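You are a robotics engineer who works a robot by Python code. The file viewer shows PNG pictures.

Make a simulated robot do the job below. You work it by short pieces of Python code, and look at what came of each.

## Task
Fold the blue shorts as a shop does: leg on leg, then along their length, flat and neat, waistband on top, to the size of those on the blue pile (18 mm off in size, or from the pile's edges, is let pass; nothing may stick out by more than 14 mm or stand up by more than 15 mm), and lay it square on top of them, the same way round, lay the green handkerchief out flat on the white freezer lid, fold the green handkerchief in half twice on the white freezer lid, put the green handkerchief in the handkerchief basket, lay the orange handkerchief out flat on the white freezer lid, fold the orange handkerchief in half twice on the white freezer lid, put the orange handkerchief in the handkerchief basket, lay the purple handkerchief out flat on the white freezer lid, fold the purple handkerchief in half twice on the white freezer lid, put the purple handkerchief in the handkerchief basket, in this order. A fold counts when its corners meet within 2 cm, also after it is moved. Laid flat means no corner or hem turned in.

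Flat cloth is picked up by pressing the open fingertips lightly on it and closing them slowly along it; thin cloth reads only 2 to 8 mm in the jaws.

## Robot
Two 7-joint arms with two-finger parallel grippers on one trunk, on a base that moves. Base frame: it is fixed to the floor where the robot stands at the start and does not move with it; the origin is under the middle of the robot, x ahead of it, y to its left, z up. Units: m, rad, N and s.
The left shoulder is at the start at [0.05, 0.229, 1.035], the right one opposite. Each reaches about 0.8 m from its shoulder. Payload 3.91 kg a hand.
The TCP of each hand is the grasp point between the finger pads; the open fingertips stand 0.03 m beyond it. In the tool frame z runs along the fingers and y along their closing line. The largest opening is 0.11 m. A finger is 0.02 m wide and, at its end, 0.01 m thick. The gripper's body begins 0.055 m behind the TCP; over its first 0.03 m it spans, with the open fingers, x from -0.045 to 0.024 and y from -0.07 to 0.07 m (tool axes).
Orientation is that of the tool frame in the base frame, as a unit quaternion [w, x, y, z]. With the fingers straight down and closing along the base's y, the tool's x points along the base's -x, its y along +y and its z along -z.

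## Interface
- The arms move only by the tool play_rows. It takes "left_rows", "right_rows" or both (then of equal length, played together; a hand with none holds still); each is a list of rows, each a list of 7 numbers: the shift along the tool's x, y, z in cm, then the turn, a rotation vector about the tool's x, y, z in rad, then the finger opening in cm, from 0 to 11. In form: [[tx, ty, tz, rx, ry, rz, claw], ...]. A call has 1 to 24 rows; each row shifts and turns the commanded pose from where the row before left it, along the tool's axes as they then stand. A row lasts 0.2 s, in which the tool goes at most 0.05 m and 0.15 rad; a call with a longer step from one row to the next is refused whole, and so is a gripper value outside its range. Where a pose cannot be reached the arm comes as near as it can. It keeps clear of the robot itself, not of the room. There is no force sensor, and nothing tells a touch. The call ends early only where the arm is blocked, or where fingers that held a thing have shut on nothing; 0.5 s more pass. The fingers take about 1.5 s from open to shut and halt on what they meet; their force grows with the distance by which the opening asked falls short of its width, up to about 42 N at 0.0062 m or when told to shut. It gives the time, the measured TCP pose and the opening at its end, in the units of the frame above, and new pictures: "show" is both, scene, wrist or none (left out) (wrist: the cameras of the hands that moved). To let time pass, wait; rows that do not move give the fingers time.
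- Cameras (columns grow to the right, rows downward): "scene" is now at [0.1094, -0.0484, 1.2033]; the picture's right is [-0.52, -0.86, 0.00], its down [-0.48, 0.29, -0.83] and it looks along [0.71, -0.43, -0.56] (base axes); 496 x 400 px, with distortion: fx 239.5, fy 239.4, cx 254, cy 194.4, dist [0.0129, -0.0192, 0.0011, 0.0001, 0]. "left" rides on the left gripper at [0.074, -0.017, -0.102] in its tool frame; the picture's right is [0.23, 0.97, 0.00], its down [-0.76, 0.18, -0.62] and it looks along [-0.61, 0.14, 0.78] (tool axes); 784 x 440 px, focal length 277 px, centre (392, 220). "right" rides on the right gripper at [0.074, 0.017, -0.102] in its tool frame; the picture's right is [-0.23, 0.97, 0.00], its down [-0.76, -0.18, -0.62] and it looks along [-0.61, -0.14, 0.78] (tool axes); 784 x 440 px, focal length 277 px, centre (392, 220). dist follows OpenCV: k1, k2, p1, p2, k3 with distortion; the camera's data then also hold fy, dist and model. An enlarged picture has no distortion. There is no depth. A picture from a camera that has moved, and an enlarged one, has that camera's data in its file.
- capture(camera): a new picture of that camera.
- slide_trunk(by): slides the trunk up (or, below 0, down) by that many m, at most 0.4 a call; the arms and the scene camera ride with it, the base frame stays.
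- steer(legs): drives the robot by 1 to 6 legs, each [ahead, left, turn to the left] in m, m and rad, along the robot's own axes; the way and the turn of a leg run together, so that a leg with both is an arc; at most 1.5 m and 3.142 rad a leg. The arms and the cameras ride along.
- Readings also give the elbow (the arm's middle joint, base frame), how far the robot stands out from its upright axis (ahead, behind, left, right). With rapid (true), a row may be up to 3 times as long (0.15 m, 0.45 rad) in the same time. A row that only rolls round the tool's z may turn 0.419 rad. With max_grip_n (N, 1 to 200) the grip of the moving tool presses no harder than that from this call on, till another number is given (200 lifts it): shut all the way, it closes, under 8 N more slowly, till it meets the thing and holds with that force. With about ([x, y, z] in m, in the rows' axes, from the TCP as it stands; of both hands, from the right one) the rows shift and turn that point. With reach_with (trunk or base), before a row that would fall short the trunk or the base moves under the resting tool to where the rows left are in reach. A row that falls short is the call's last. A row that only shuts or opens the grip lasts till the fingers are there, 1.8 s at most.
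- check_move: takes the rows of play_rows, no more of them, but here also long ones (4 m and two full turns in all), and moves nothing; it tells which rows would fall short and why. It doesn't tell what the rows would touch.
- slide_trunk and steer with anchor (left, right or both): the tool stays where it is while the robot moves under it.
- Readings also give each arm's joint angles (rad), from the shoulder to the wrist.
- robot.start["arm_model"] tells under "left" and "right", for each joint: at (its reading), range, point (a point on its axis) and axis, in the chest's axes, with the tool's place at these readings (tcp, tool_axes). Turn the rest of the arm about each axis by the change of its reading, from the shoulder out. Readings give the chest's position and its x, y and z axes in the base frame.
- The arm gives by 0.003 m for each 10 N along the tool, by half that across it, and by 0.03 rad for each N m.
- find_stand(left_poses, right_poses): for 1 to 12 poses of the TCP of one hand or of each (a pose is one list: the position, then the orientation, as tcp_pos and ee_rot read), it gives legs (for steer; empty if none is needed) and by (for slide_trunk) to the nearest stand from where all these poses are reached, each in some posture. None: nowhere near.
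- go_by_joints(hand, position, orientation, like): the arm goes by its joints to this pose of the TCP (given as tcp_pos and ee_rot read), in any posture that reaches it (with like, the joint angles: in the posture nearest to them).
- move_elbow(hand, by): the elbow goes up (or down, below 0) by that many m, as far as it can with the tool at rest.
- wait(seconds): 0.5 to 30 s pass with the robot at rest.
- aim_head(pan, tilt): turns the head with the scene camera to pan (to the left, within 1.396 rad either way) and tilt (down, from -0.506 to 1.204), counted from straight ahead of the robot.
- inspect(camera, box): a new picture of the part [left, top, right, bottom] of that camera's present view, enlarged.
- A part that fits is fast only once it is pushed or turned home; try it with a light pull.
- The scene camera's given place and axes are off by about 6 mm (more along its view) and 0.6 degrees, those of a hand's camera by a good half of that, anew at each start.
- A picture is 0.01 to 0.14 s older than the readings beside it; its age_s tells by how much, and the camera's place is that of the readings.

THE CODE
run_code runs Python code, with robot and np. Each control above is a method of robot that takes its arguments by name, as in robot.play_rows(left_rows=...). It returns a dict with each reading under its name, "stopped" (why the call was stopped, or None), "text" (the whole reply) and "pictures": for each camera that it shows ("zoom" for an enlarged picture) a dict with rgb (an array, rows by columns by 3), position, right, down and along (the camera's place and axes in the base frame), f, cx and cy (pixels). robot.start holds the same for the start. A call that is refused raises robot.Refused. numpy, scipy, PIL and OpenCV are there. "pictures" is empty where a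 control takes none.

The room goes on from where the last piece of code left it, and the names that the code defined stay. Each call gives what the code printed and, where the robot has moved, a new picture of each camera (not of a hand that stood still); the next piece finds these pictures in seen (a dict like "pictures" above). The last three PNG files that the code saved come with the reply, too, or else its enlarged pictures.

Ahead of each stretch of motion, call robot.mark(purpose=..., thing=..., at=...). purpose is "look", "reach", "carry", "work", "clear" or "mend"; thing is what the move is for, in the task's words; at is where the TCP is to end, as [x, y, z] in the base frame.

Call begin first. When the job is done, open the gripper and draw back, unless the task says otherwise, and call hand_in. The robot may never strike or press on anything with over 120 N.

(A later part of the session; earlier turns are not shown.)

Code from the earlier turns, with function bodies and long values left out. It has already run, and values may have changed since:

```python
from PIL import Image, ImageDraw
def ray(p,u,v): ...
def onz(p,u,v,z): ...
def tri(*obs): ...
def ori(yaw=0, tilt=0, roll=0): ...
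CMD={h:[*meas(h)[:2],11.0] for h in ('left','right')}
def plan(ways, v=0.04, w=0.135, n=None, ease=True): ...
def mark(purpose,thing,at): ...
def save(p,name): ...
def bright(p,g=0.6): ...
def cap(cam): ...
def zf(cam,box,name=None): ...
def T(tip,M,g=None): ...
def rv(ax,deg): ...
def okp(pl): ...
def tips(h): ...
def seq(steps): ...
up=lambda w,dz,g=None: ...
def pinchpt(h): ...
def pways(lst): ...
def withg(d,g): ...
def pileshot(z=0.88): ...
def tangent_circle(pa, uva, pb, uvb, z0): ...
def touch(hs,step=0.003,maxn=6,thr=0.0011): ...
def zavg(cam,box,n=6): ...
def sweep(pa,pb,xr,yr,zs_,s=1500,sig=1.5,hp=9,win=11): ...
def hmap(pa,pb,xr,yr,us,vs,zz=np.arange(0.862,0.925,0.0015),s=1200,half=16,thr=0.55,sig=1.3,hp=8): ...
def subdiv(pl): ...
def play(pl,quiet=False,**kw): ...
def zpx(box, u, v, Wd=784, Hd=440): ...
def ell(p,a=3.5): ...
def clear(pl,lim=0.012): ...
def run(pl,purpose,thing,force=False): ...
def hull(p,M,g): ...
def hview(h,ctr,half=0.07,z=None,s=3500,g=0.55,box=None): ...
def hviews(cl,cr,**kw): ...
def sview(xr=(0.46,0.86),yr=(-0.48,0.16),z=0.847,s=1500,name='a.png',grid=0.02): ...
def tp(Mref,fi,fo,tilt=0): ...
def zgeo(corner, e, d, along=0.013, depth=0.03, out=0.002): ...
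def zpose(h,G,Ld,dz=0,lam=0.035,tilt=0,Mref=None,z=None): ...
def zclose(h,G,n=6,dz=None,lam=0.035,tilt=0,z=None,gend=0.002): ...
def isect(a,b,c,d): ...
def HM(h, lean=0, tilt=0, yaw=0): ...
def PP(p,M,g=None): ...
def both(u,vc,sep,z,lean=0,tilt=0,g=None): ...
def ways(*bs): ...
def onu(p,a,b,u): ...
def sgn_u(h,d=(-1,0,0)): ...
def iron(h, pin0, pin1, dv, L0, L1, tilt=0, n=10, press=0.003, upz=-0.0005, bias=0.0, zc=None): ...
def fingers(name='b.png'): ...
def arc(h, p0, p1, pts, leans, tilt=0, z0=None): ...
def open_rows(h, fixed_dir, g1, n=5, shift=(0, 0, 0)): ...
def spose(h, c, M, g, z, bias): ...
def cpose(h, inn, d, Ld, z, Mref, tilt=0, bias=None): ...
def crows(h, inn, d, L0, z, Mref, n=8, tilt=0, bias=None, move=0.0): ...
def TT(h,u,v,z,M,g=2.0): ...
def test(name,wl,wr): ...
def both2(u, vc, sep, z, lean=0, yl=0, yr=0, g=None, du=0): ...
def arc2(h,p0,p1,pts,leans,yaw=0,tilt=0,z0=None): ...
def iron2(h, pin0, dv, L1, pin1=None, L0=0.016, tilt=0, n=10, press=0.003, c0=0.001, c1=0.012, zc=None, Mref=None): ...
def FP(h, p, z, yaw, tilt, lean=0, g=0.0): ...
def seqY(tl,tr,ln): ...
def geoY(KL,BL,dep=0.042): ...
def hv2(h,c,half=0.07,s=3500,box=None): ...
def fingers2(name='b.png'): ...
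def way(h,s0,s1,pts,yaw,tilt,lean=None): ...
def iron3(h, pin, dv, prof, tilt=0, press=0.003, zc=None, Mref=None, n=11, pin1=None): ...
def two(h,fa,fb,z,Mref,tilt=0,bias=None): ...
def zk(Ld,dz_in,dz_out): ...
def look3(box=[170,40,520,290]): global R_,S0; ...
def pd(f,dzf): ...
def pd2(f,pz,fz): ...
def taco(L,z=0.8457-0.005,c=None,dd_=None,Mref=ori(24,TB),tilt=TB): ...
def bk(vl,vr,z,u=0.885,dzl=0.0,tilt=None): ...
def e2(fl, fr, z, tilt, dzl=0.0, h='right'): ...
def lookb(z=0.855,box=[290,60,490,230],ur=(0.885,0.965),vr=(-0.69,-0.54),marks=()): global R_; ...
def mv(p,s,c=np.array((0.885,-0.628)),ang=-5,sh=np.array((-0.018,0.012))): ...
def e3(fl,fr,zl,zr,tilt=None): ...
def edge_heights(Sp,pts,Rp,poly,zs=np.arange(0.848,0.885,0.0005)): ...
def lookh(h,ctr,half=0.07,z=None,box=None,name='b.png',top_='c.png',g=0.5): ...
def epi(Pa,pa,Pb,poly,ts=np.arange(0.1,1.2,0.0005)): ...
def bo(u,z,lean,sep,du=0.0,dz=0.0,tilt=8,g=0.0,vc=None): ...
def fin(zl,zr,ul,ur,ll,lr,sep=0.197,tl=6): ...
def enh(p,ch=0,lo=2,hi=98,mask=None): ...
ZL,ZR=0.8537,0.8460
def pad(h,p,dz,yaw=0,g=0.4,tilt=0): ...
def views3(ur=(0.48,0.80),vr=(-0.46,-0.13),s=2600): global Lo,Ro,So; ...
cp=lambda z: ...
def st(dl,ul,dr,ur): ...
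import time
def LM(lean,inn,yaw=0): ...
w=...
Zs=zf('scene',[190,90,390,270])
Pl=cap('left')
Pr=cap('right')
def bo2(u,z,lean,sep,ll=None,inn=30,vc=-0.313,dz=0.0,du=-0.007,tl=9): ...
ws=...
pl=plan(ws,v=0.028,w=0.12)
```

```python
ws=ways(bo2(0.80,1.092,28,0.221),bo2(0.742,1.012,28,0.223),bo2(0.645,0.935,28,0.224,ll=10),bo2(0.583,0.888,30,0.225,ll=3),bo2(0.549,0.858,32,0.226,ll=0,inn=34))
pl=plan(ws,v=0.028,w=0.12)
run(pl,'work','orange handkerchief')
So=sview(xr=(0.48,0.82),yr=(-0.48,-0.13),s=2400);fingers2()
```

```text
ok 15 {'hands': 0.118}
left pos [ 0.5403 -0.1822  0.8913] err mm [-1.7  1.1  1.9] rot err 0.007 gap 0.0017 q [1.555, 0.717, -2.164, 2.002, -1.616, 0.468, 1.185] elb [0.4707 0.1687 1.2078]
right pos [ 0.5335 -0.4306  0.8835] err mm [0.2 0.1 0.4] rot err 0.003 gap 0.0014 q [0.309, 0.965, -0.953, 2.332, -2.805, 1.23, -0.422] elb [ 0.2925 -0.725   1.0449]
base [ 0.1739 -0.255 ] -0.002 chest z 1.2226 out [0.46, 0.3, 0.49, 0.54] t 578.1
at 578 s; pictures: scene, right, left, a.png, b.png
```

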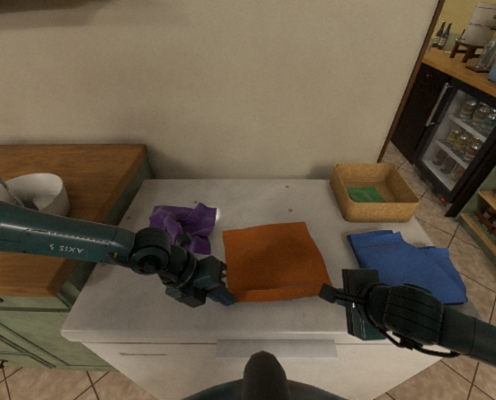

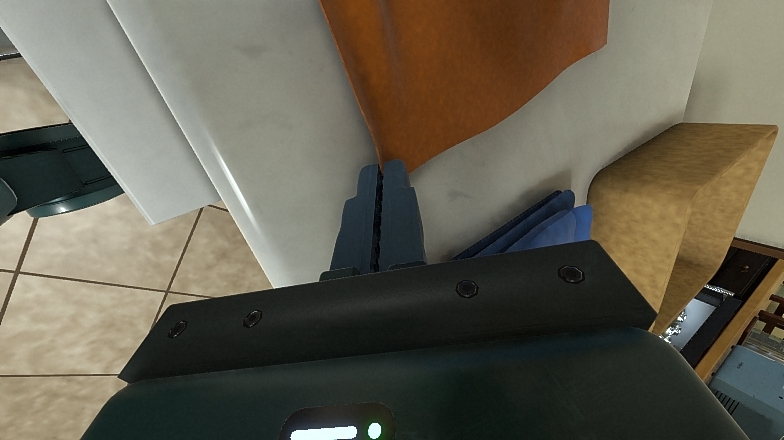

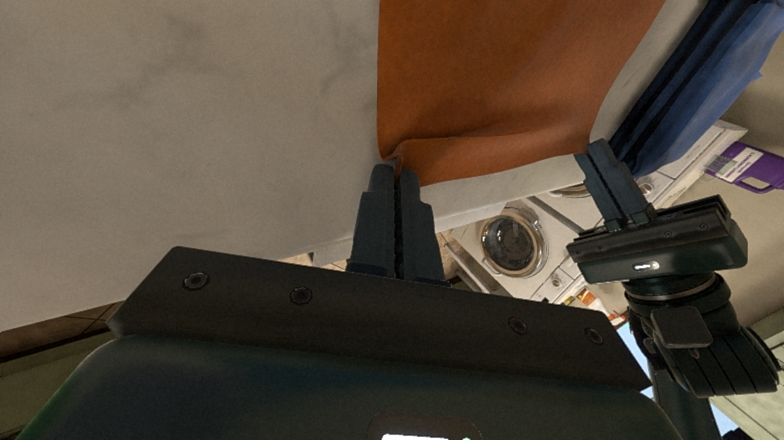

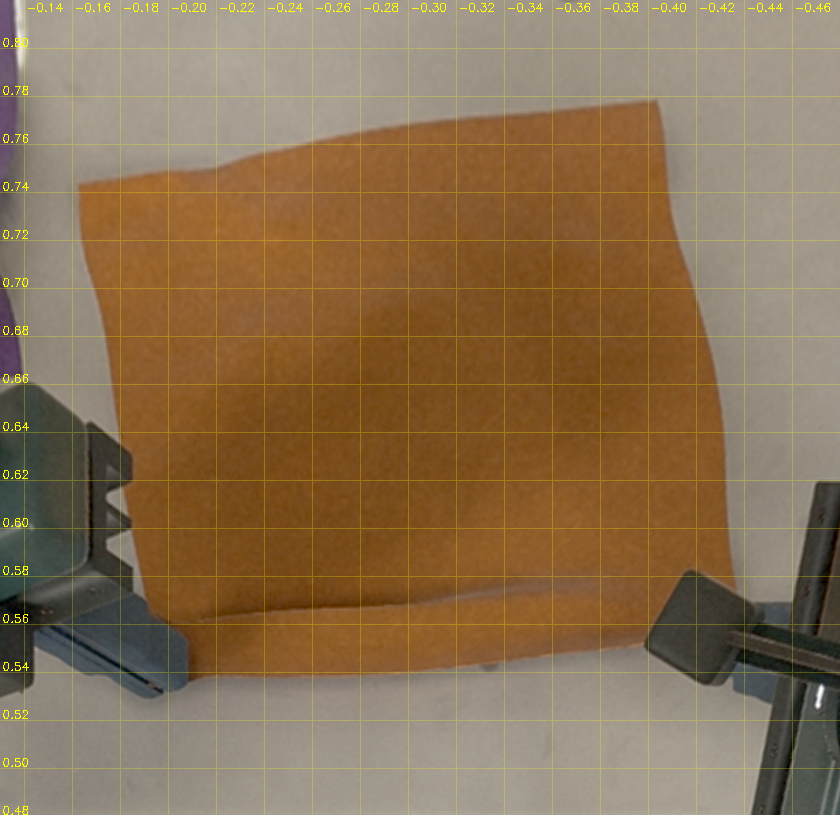

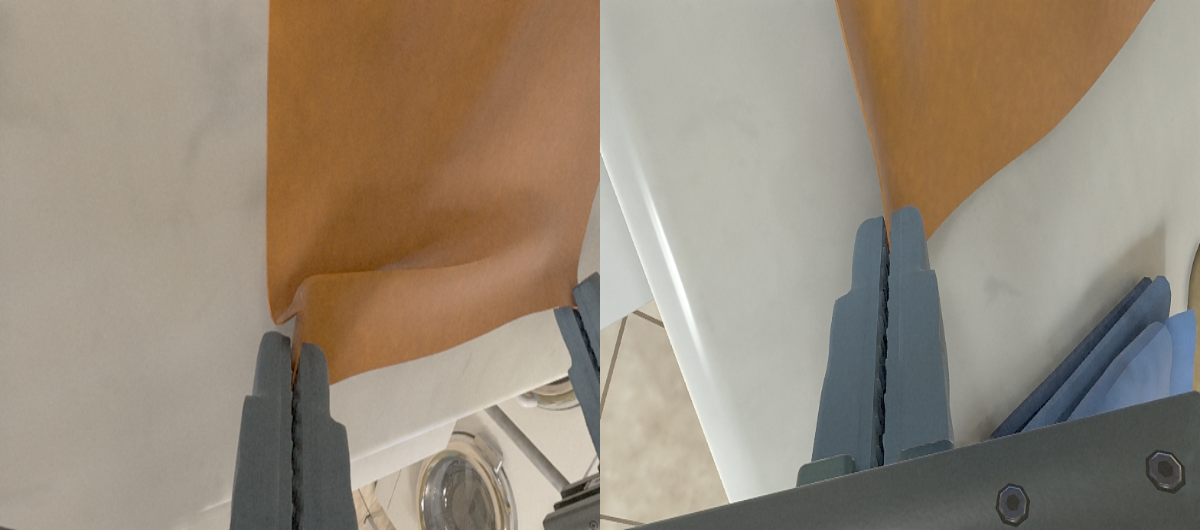

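```python
R0=tuple(CMD['right']);Mr=R0[1];tr=R0[0]+0.03*Mr[:,2]
def rel_right():
    return [PP(tr+np.array([0,0,-0.002]),Mr,0.0),PP(tr+np.array([0.001,0,0.0]),Mr,1.0),PP(tr+np.array([-0.008,-0.001,0.003]),Mr,1.4),PP(tr+np.array([-0.020,-0.003,0.010]),Mr,1.4),PP(tr+np.array([-0.026,-0.004,0.024]),Mr,1.4)]
for yw in (-20,-35,-50):
  for p0 in ((0.685,-0.222),(0.675,-0.23)):
    p1=(p0[0]+0.031,p0[1]-0.006)
    pl=seq([({'right':rel_right()},dict(raw=True)),({'right':[PP((0.56,-0.39,0.915),HM('right',18,6,yw/3),1.0),pad('right',(p0[0]-0.008,p0[1]-0.015),0.035,yw),pad('right',p0,0.008,yw)]},dict()),({'right':[pad('right',p0,0,yw),pad('right',p1,0,yw)]},dict(v=0.01))])
    print(yw,p0,okp(pl)[:120],clear(pl))
Zl=zf('left',[340,110,470,210]);save(bright(Zl,0.55),'b.png')
```

```text
-20 (0.685, -0.222) ok {'hands': 0.004}
-20 (0.675, -0.23) ok {'hands': 0.008}
-35 (0.685, -0.222) ok {'hands': -0.004}
-35 (0.675, -0.23) ok {'hands': -0.003}
-50 (0.685, -0.222) ok {'hands': 0.014}
-50 (0.675, -0.23) ok {'hands': 0.004}
at 578 s; pictures: scene, b.png
```

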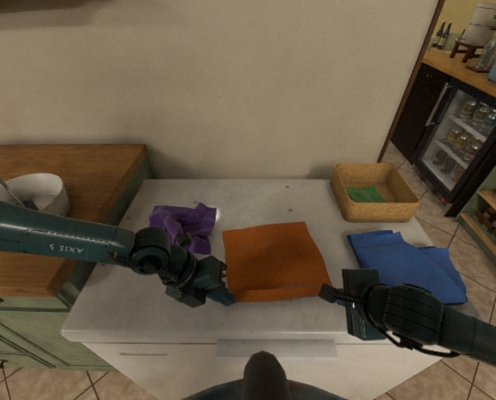

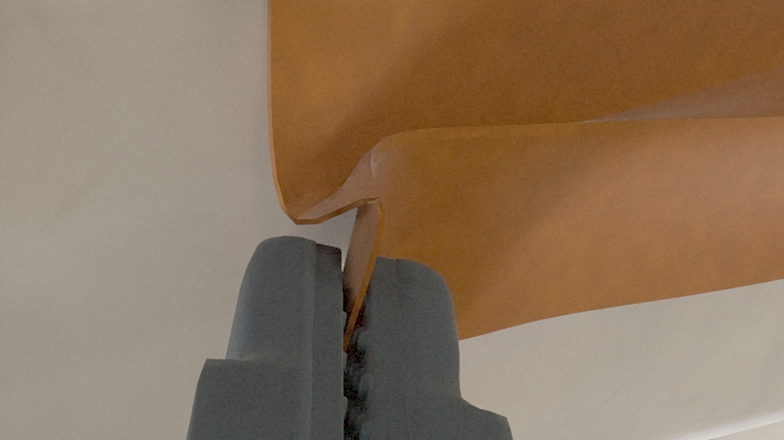

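```python
L0=tuple(CMD['left']);tl_=L0[0]+0.03*L0[1][:,2]
Lw=PP(tl_+np.array([-0.004,0,0.004]),LM(12,44),0.0)
for yw,p0 in ((-10,(0.69,-0.21)),(-10,(0.68,-0.213)),(-20,(0.69,-0.215))):
    p1=(p0[0]+0.031,p0[1]-0.008)
    st=[({'right':rel_right()},dict(raw=True)),({'right':[PP((0.56,-0.39,0.915),HM('right',18,6,yw/3),1.0),pad('right',(p0[0]-0.008,p0[1]-0.015),0.035,yw),pad('right',p0,0.008,yw)],'left':[Lw,Lw,Lw]},dict())]
    pl=seq(st+[({'right':[pad('right',p0,0,yw),pad('right',p1,0,yw)]},dict(v=0.01))])
    print(yw,p0,okp(pl)[:120],clear(pl))
```

```text
-10 (0.69, -0.21) ok {'hands': 0.03}
-10 (0.68, -0.213) ok {'hands': 0.029}
-20 (0.69, -0.215) ok {'hands': 0.029}
at 578 s; pictures: scene
```

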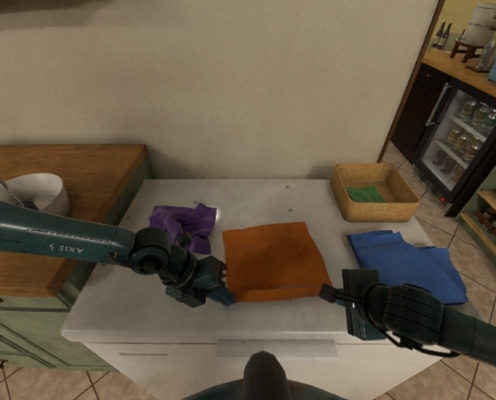

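```python
yw,p0=-10,(0.69,-0.203)
st=[({'right':rel_right()},dict(raw=True)),({'right':[PP((0.56,-0.39,0.915),HM('right',18,6,yw/3),1.0),pad('right',(p0[0]-0.008,p0[1]-0.015),0.035,yw),pad('right',p0,0.008,yw)],'left':[Lw,Lw,Lw]},dict())]
pl=seq(st);run(pl,'work','orange handkerchief')
Zl=zf('left',[280,0,620,220]);save(bright(Zl,0.55),'b.png')
So=sview(xr=(0.48,0.82),yr=(-0.48,-0.13),s=2400)
```

```text
ok 14 {'hands': 0.024}
right pos [ 0.6897 -0.203   0.885 ] err mm [-0.3 -0.   1. ] rot err 0.009 gap 0.0041 q [1.063, -0.093, -1.183, 0.949, -2.234, 1.592, -0.469] elb [ 0.4967 -0.4334  1.081 ]
left pos [ 0.5322 -0.1776  0.891 ] err mm [-1.3  1.6  1.4] rot err 0.008 gap 0.0017 q [1.414, 0.867, -2.119, 2.084, -2.049, 0.274, 1.299] elb [0.4362 0.2032 1.1789]
base [ 0.1739 -0.2551] -0.002 chest z 1.2232 out [0.58, 0.3, 0.52, 0.3] t 581.5
at 581 s; pictures: scene, right, left, b.png, a.png
```

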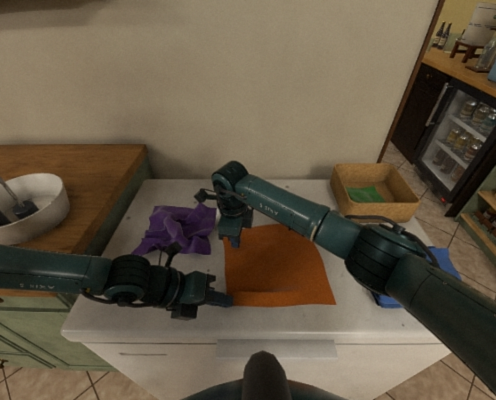

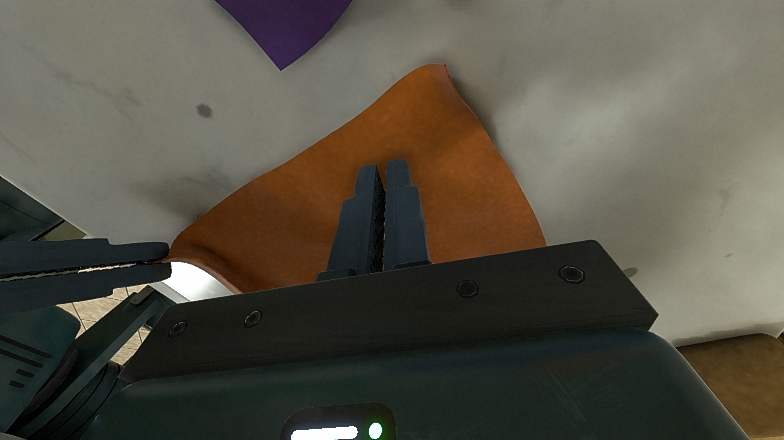

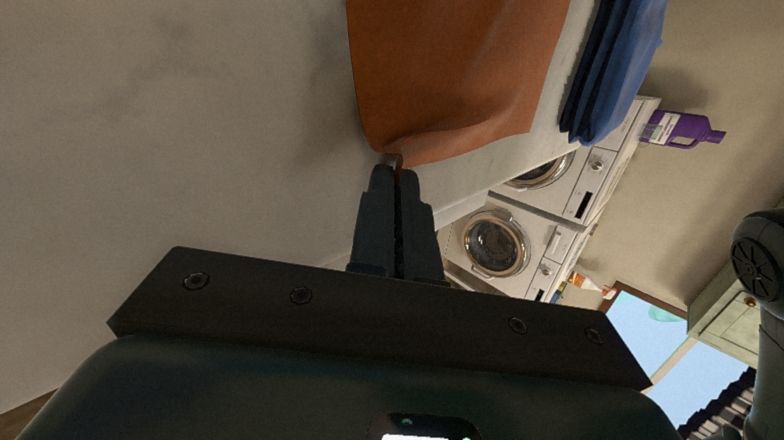

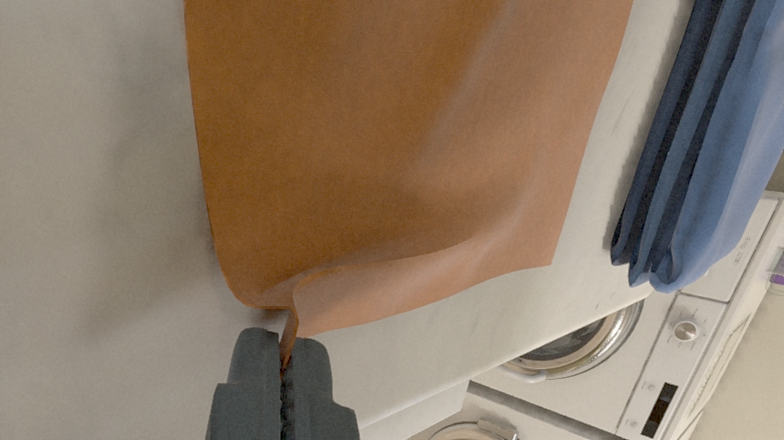

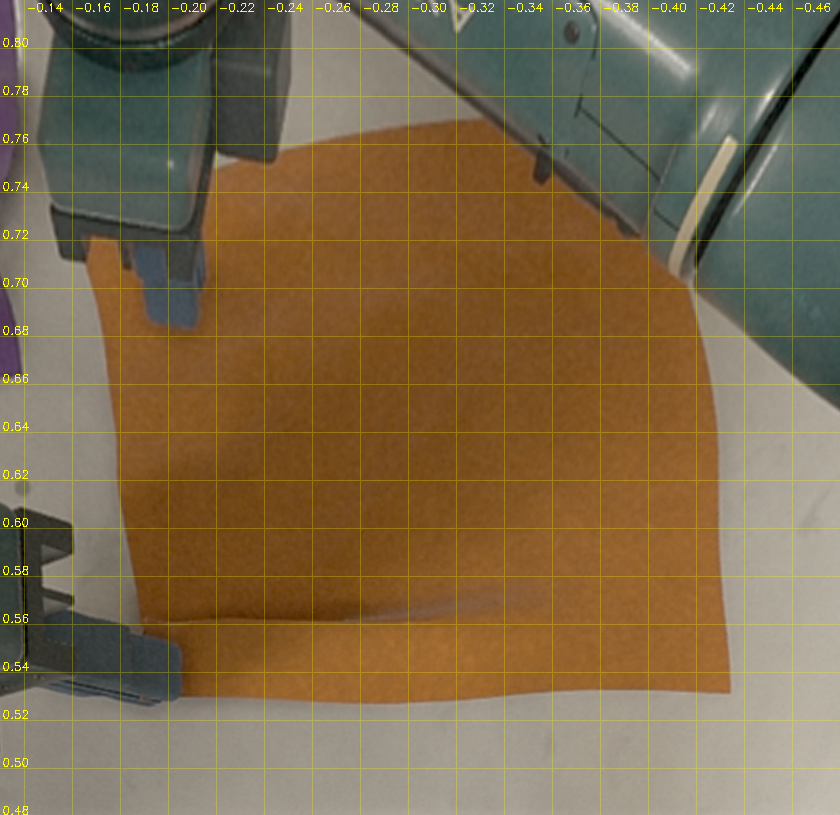

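```python
p1=(p0[0]+0.028,p0[1]-0.009)
pl=seq([({'right':[pad('right',p0,0.002,yw),pad('right',p0,-0.0005,yw)]},dict(raw=True)),({'right':[pad('right',p1,-0.0005,yw)]},dict(v=0.006))])
run(pl,'work','orange handkerchief')
Zl=zf('left',[280,0,620,220]);save(bright(Zl,0.55),'b.png')
So=sview(xr=(0.48,0.82),yr=(-0.48,-0.13),s=2400)
```

```text
ok 7 {'hands': 0.027}
right pos [ 0.7173 -0.2115  0.876 ] err mm [-0.7  0.5  0.5] rot err 0.008 gap 0.0041 q [1.105, -0.143, -1.178, 0.754, -2.218, 1.518, -0.585] elb [ 0.4994 -0.4177  1.0931]
base [ 0.1739 -0.255 ] -0.002 chest z 1.2232 out [0.6, 0.3, 0.52, 0.3] t 583.1
at 583 s; pictures: scene, right, b.png, a.png
```

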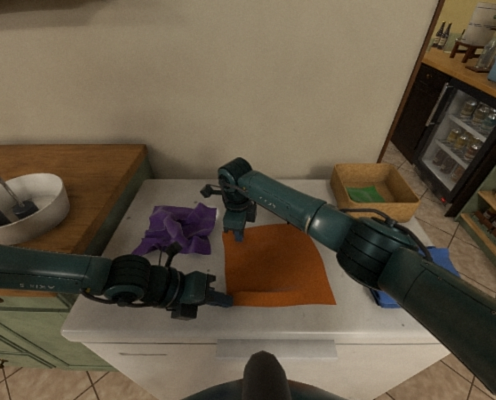

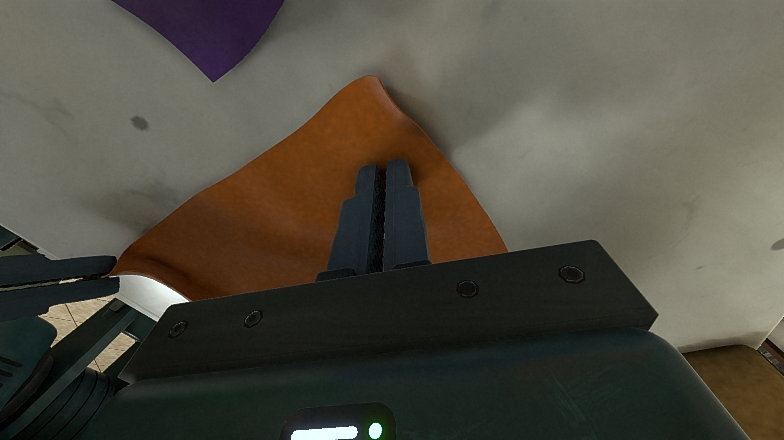

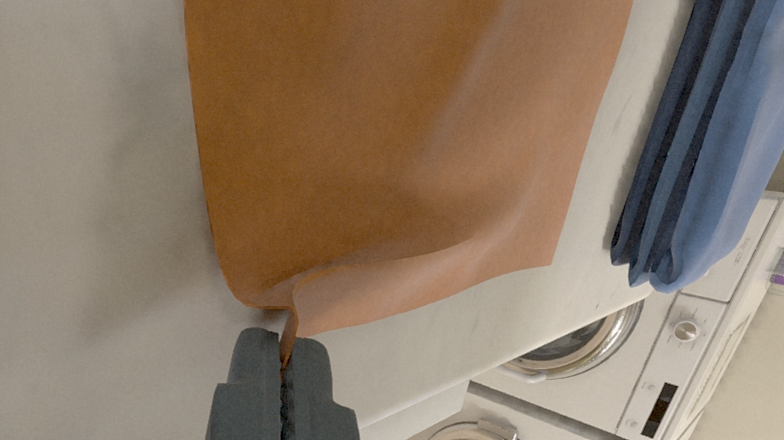

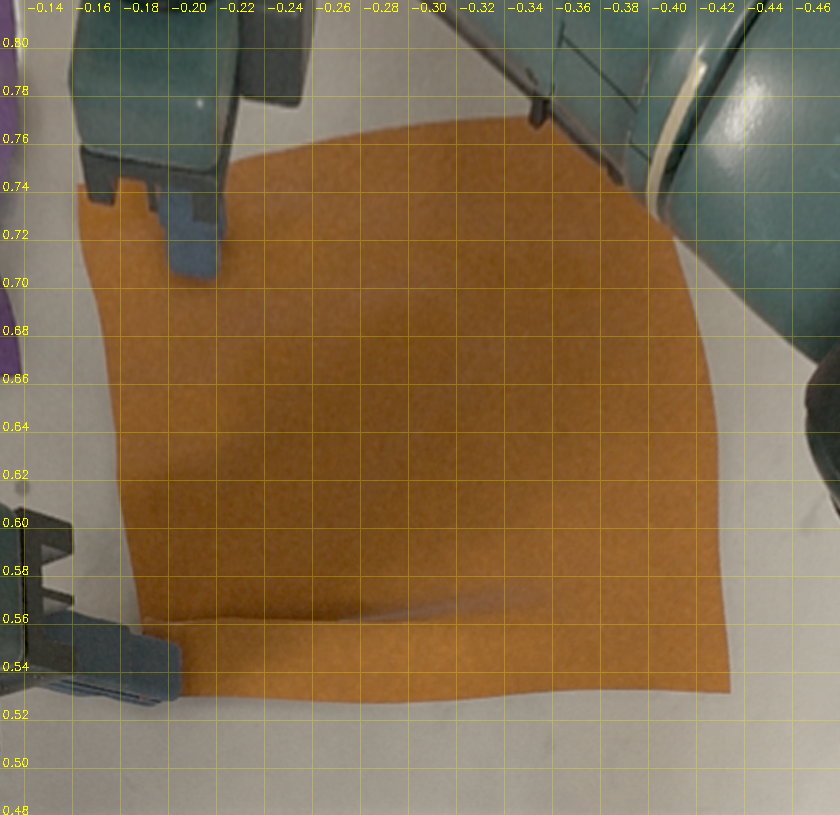

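```python
mark('work','orange handkerchief',CMD['right'][0])
d=touch(['right'],step=0.0025,maxn=3,thr=0.0012);print(d)
for dd in (0.02,0.028):
    print(dd,okp(plan({'right':[(CMD['right'][0]+np.array([dd,-0.009,0]),CMD['right'][1],0.4)]},v=0.006)))
Zr=zf('right',[290,50,490,220]);save(bright(Zr,0.55),'c.png')
```

```text
right tip [ 0.7175 -0.2115  0.846 ] err 0.5
right tip [ 0.7182 -0.2116  0.844 ] err 1.0
right tip [ 0.7185 -0.2115  0.8439] err 3.4
{'right': np.float64(0.8439005305553113)}
0.02 ok
0.028 ok
at 584 s; pictures: scene, c.png
```

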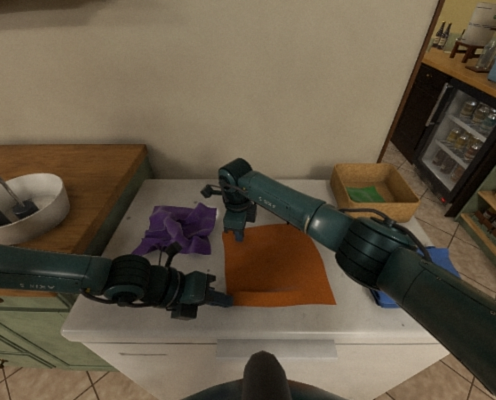

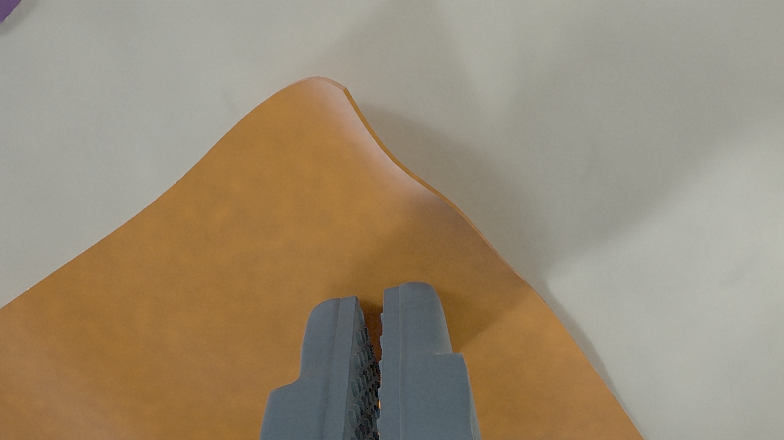

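```python
pl=plan({'right':[(CMD['right'][0]+np.array([0.026,-0.009,0.0005]),CMD['right'][1],0.4)]},v=0.006)
run(pl,'work','orange handkerchief')
Zl=zf('left',[280,0,620,220]);save(bright(Zl,0.55),'b.png')
So=sview(xr=(0.48,0.82),yr=(-0.48,-0.13),s=2400)
```

```text
ok 5 {'hands': 0.058}
right pos [ 0.7436 -0.2207  0.874 ] err mm [-0.4  0.3  3. ] rot err 0.005 gap 0.0041 q [1.168, -0.232, -1.164, 0.485, -2.192, 1.442, -0.726] elb [ 0.502  -0.3914  1.1141]
base [ 0.1739 -0.2551] -0.002 chest z 1.2232 out [0.63, 0.3, 0.52, 0.3] t 585.6
at 586 s; pictures: scene, right, b.png, a.png
```

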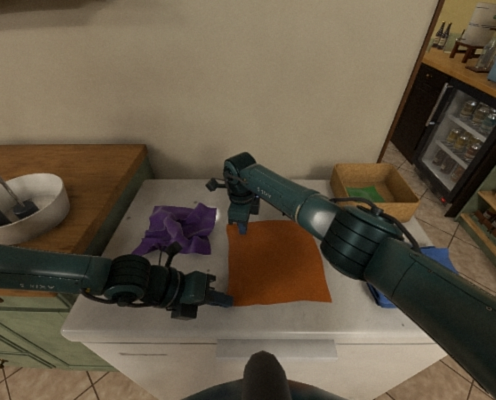

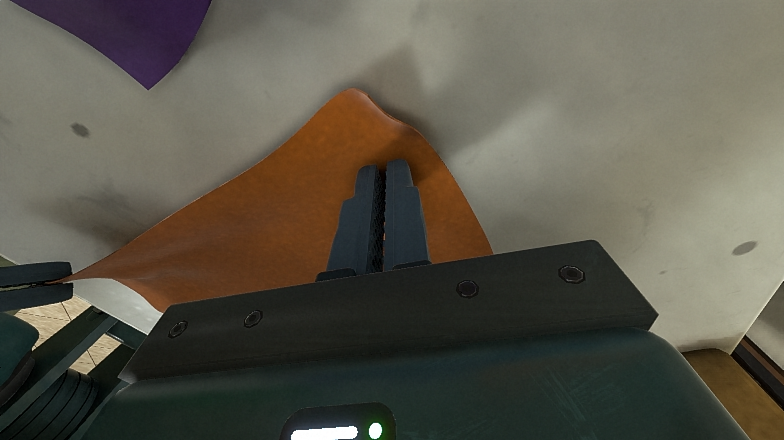

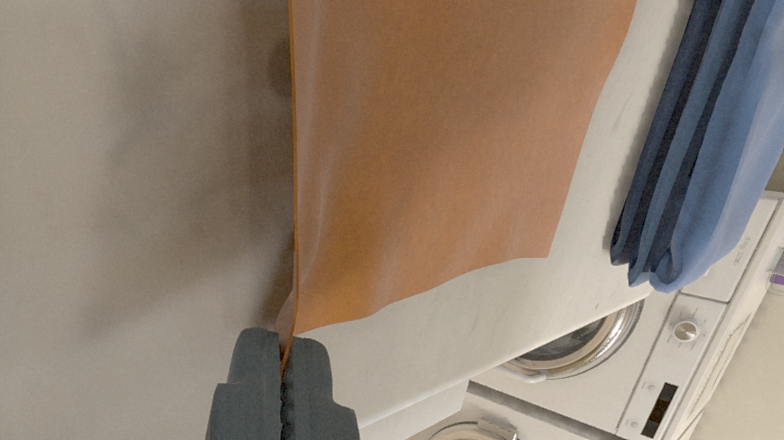

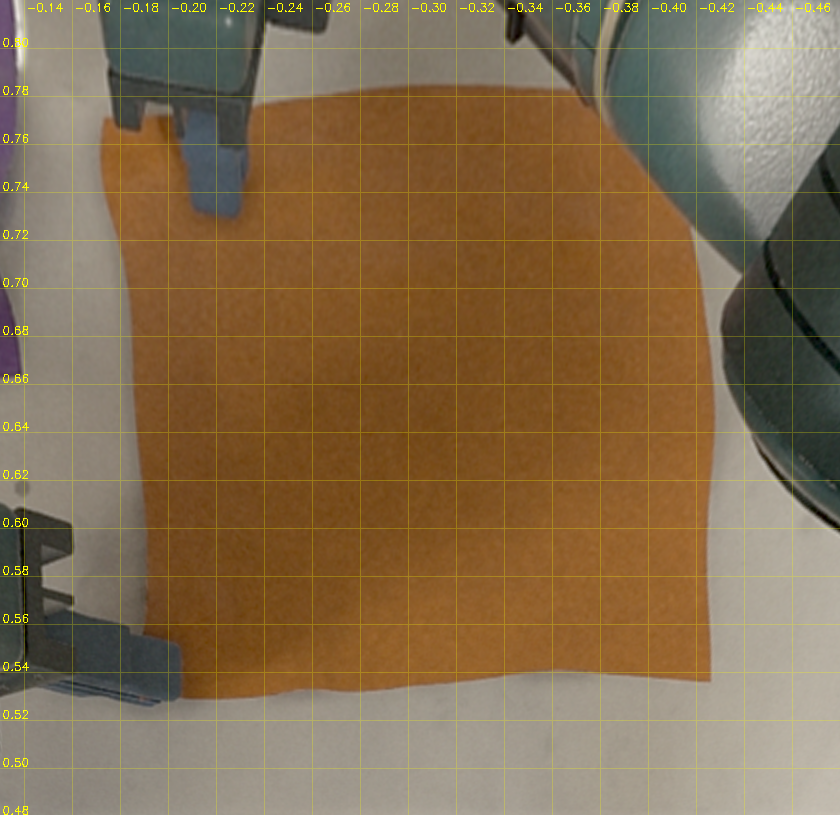

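```python
L0=tuple(CMD['left']);Ml=L0[1];tl_=L0[0]+0.03*Ml[:,2]
yup=Ml[:,1]*np.sign(Ml[2,1])
Ml2=LM(4,46)
rl=[PP(tl_+np.array([0,0.002,-0.005]),Ml2,0.0),PP(tl_+np.array([0,0.002,-0.005])+0.004*yup,Ml2,1.0),PP(tl_+np.array([0,0.010,-0.003])+0.005*yup,Ml2,1.2),PP(tl_+np.array([0,0.022,0.002])+0.005*yup,Ml2,1.2),PP(tl_+np.array([0.003,0.04,0.012])+0.005*yup,Ml2,1.2)]
R0=tuple(CMD['right'])
pl=seq([({'left':rl},dict(raw=True)),({'right':[up(R0,0.02),pad('right',(0.71,-0.29),0.06,-5,1.5),pad('right',(0.66,-0.40),0.075,0,3.0)],
   'left':[PP((0.55,-0.14,0.90),LM(0,42,-10),1.5),PP((0.575,-0.135,0.915),LM(0,38,-30),2.0),PP((0.60,-0.14,0.925),LM(0,30,-55),2.5)]},dict(v=0.035))])
print(okp(pl),clear(pl))
```

```text
ok {'hands': 0.046}
at 586 s; pictures: scene
```

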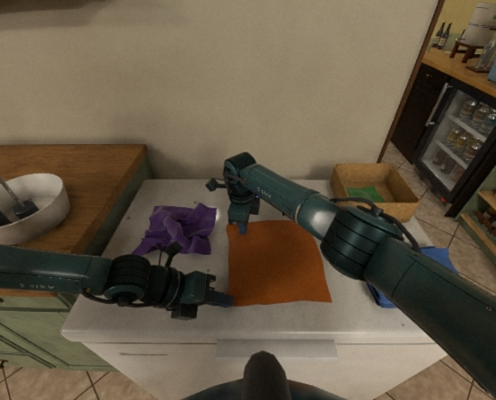

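```python
pl=seq([({'left':rl},dict(raw=True)),({'left':[PP((0.555,-0.135,0.895),LM(0,46,-25),1.5)]},dict(v=0.035))])
run(pl,'clear','orange handkerchief')
Pl=cap('left');save(bright(Pl,0.55),'b.png')
So=sview(xr=(0.48,0.82),yr=(-0.48,-0.13),s=2400)
```

```text
ok 9 {'hands': 0.051}
left pos [ 0.5627 -0.1144  0.9178] err mm [-1.4  1.1  2. ] rot err 0.004 gap 0.0151 q [1.412, 0.878, -1.92, 1.698, -0.822, 0.955, -0.052] elb [0.4362 0.204  1.1829]
base [ 0.1739 -0.255 ] -0.002 chest z 1.2234 out [0.63, 0.3, 0.53, 0.3] t 588.1
at 588 s; pictures: scene, left, b.png, a.png
```

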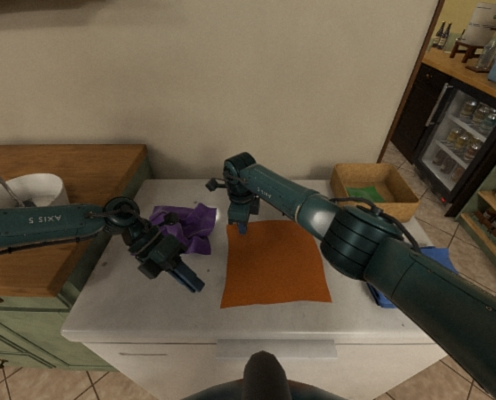

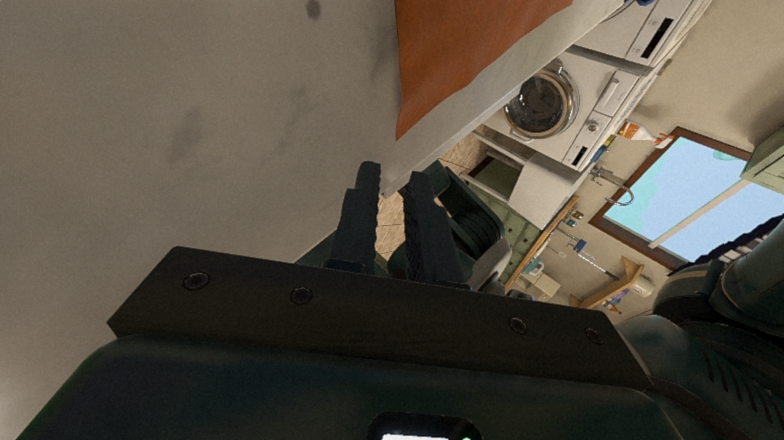

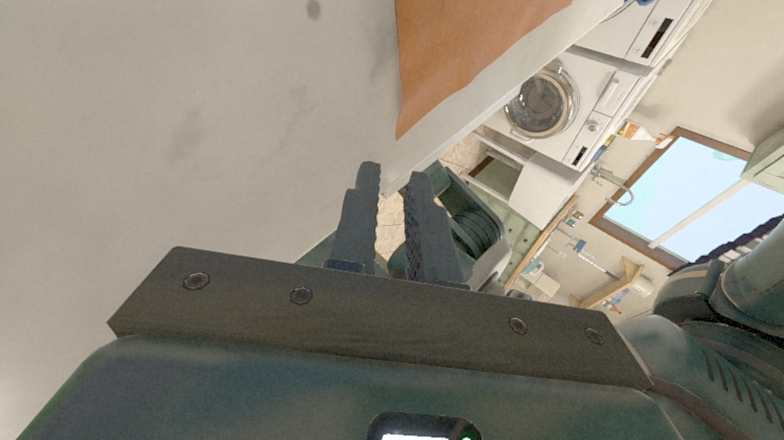

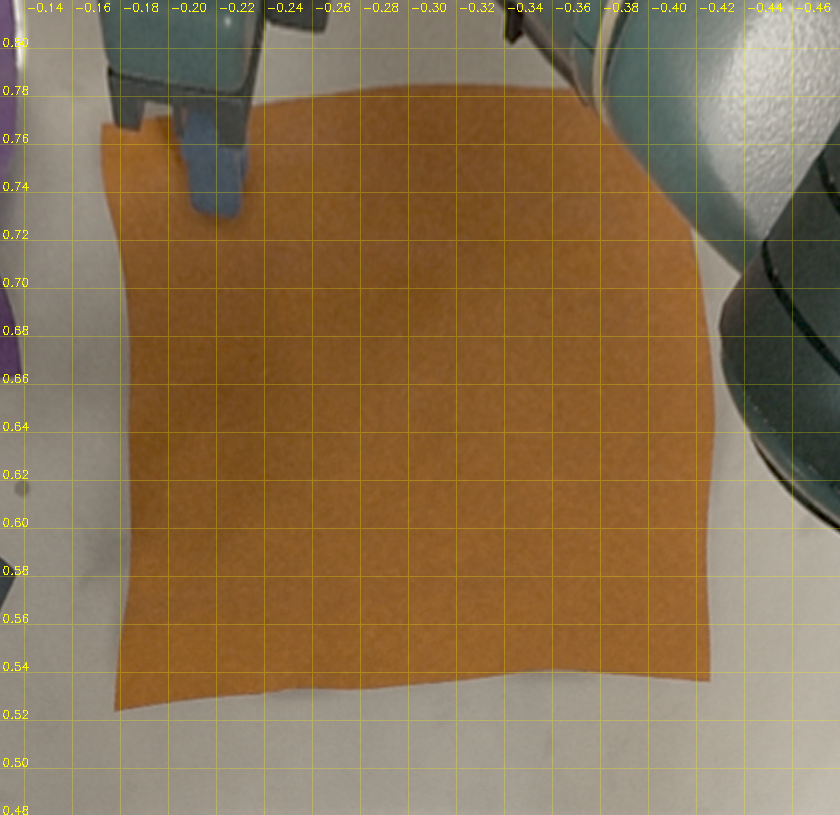

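```python
R0=tuple(CMD['right'])
for tl in (0,3,6):
    q={'left':[T((0.647,-0.205,ZL),HM('left',0,tl),3.7)],'right':[T((0.657,-0.405,ZR),HM('right',0,tl),3.7)]};print(tl,clear(q))
pl=plan({'right':[up(R0,0.022),pad('right',(0.715,-0.30),0.055,-5,2.0,3),pad('right',(0.66,-0.425),0.06,0,3.7,8)],
   'left':[PP((0.565,-0.13,0.905),LM(0,44,-35),1.5),PP((0.60,-0.135,0.92),rv([0,0,1],25)@HM('left',0,40),2.5),PP((0.64,-0.16,0.92),HM('left',0,32),3.7)]},v=0.035)
run(pl,'reach','orange handkerchief')
Pl=cap('left');save(bright(Pl,0.55),'b.png');Pr=cap('right');save(bright(Pr,0.55),'c.png')
So=sview(xr=(0.48,0.82),yr=(-0.48,-0.13),s=2400)
```

```text
0 {'hands': 0.013}
3 {'hands': 0.017}
6 {'hands': 0.022}
ok 14 {'hands': 0.031}
right pos [ 0.66   -0.4205  0.9376] err mm [-0.  -0.3  0.6] rot err 0.005 gap 0.0374 q [0.92, 0.614, -0.956, 1.634, -1.993, 1.674, -0.759] elb [ 0.4405 -0.6458  1.0739]
left pos [ 0.6384 -0.1443  0.9478] err mm [-1.6 -0.2  2.4] rot err 0.007 gap 0.0351 q [1.548, 0.761, -1.906, 1.717, -1.216, 0.803, -0.831] elb [0.4647 0.1771 1.2121]
base [ 0.1739 -0.255 ] -0.002 chest z 1.2235 out [0.54, 0.3, 0.5, 0.47] t 591.9
at 592 s; pictures: scene, right, left, b.png, c.png, a.png
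```

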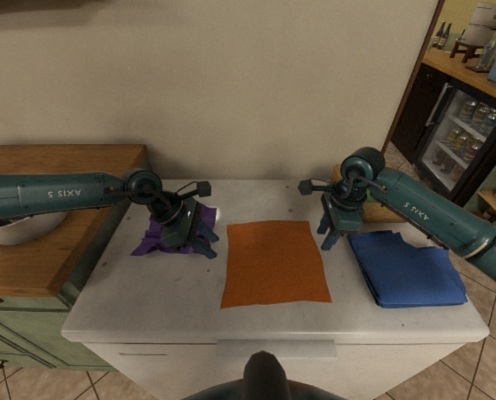

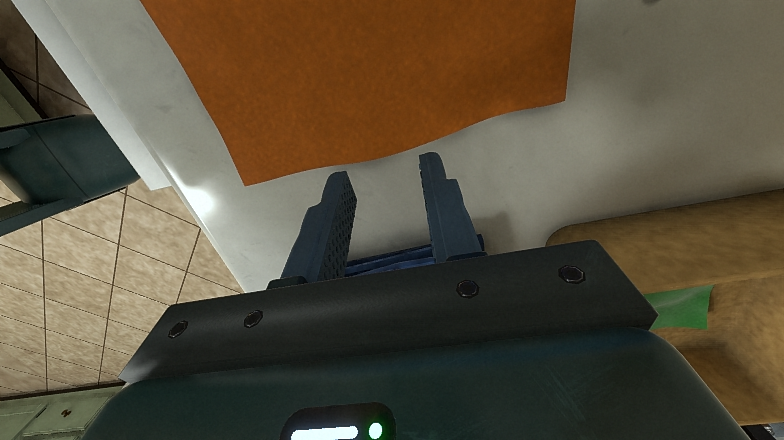

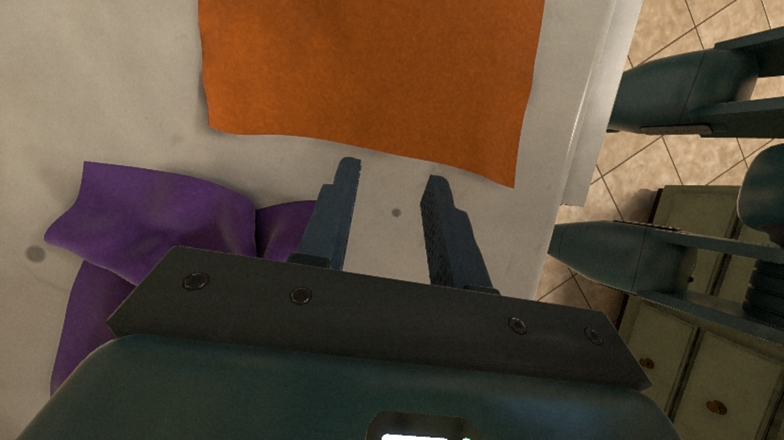

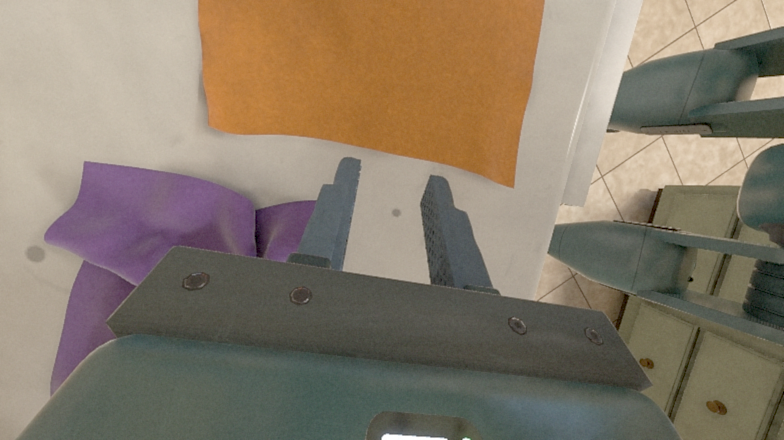

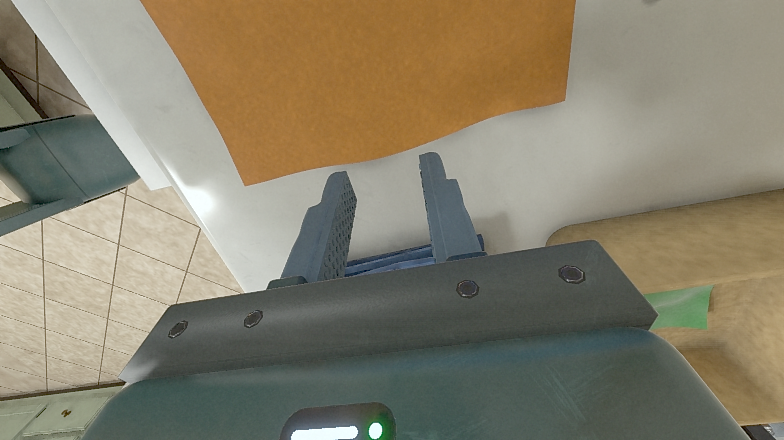

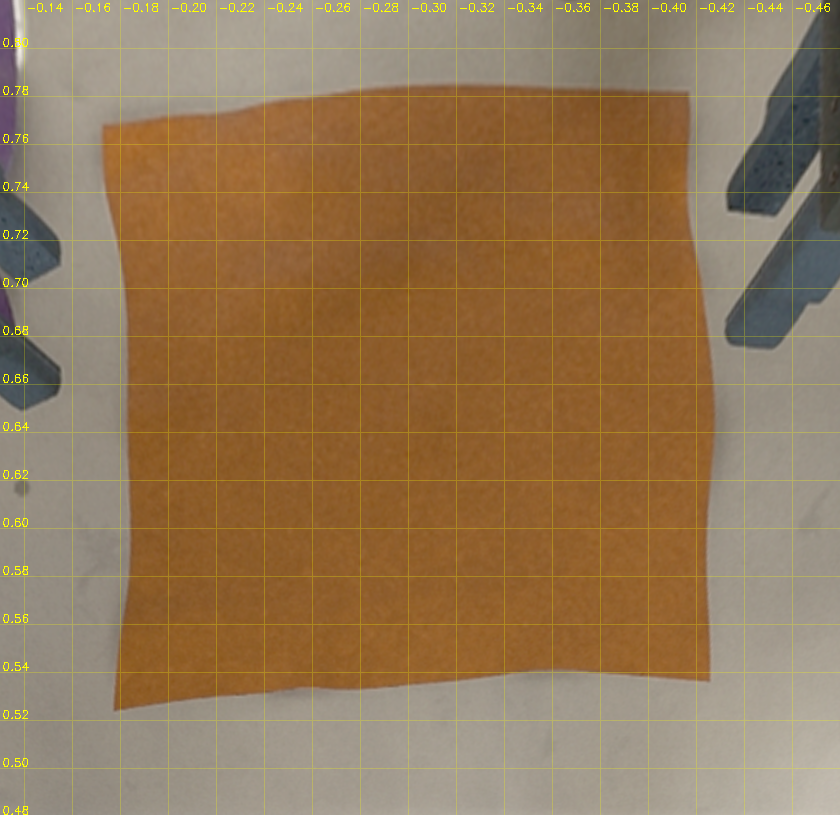

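```python
Zl=zf('left',[170,70,290,160]);save(bright(Zl,0.55),'b.png')
Zs=zf('scene',[212,208,262,248]);save(bright(Zs,0.6),'a.png')
Image.fromarray(enh(So)).save('c.png')
print('NL',onz(Pl,514,187,0.8545),'NR',onz(Pr,245,185,0.8475),'FR',onz(Pr,566,100,0.8475),'FL',onz(Pl,209,127,0.8545))
```

```text
NL [ 0.5283 -0.1775  0.8545] NR [ 0.5411 -0.4206  0.8475] FR [ 0.7818 -0.4113  0.8475] FL [ 0.7654 -0.175   0.8545]
at 592 s; pictures: b.png, a.png, c.png
```

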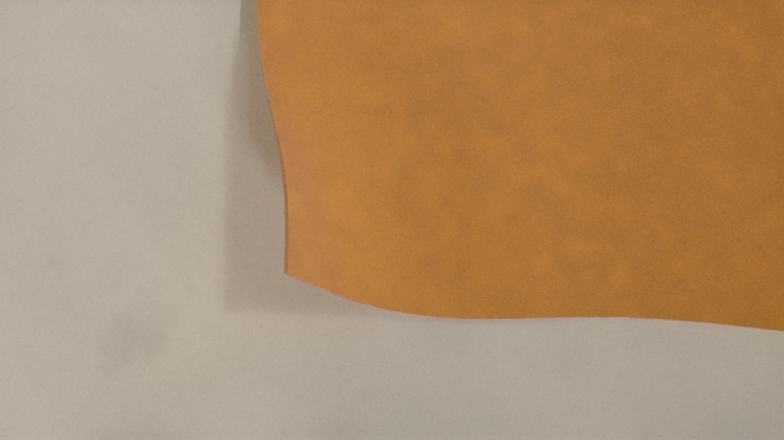

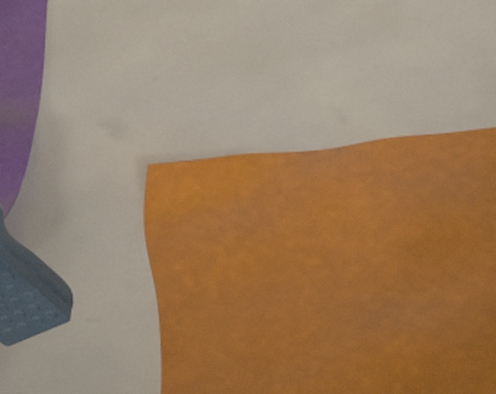

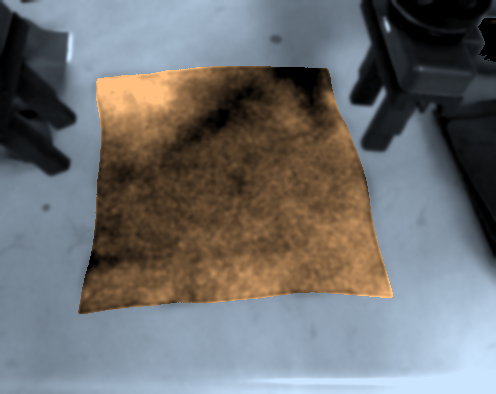

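```python
print(Zl['position'])
print('FL',tri((Zl,286,274),(Zs,147,164)))
Zs2=zf('scene',[205,288,255,328]);Zl2=zf('left',[460,140,560,220])
save(bright(Zs2,0.6),'a.png');save(bright(Zl2,0.55),'b.png')
o,d=ray(Zl,286,274)
for z in (0.855,0.86,0.865,0.87,0.875): print(z,onz(Zl,286,274,z),onz(Zs,147,164,z-0.0075)+np.array([0.003,0.002,0]))
print('shadow',onz(Zl,225,310,0.8535))
```

```text
[ 0.6557 -0.1564  1.0728]
FL (array([ 0.7676, -0.1744,  0.8486]), [0.002, 0.002])
0.855 [ 0.7656 -0.1755  0.855 ] [ 0.77   -0.1707  0.8475]
0.86 [ 0.7631 -0.1751  0.86  ] [ 0.7655 -0.1714  0.8525]
0.865 [ 0.7606 -0.1746  0.865 ] [ 0.7611 -0.1722  0.8575]
0.87 [ 0.7581 -0.1742  0.87  ] [ 0.7567 -0.1729  0.8625]
0.875 [ 0.7555 -0.1737  0.875 ] [ 0.7522 -0.1736  0.8675]
shadow [ 0.7739 -0.1688  0.8535]
at 592 s; pictures: a.png, b.png
```

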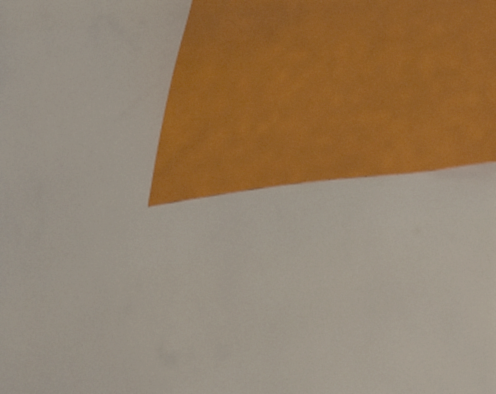

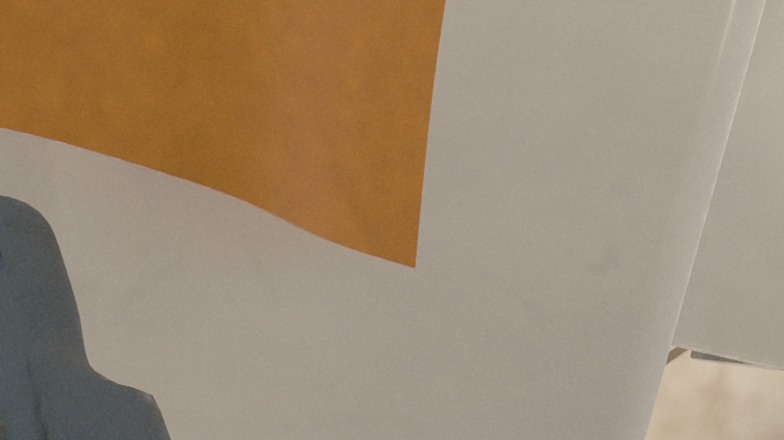

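```python
dd=np.array([np.cos(np.radians(3)),np.sin(np.radians(3))]);Ld=0.047
cL=np.array([0.649,-0.2035]);cR=np.array([0.6625,-0.4045])
def cp(h,c,d,Ld,z,Mref=None,tilt=0): return cpose(h,np.array(c)+np.array(d)*Ld/2,d,Ld,z,HM(h) if Mref is None else Mref,tilt)
wl=cp('left',cL,dd,Ld,ZL-0.004);wr=cp('right',cR,dd,Ld,ZR-0.004)
pl=seq([({'left':[up(wl,0.028),up(wl,0.008)],'right':[up(wr,0.028),up(wr,0.008)]},dict(v=0.03)),({'left':[up(wl,0.003),wl],'right':[up(wr,0.003),wr]},dict(raw=True))])
run(pl,'reach','orange handkerchief')
print(tips('left'),tips('right'))
fingers2();So=sview(xr=(0.48,0.82),yr=(-0.48,-0.13),s=2400)
```

```text
ok 7 {'hands': 0.013}
right pos [ 0.6633 -0.4055  0.8745] err mm [ 0.5 -1.   2.5] rot err 0.002 gap 0.0374 q [0.909, 0.508, -1.098, 1.494, -2.14, 1.628, -0.794] elb [ 0.4504 -0.6159  1.059 ]
left pos [ 0.6475 -0.203   0.8838] err mm [-1.5  0.5  4.1] rot err 0.003 gap 0.0351 q [1.616, 0.216, -2.14, 1.447, -1.443, 1.026, -0.332] elb [0.5329 0.0269 1.227 ]
base [ 0.1738 -0.2551] -0.002 chest z 1.2242 out [0.55, 0.3, 0.35, 0.44] t 593.5
(array([ 0.67  , -0.2017,  0.8538]), array([ 0.625 , -0.204 ,  0.8538])) (array([ 0.6394, -0.4067,  0.8447]), array([ 0.6867, -0.4042,  0.8443]))
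at 593 s; pictures: scene, right, left, b.png, a.png
```

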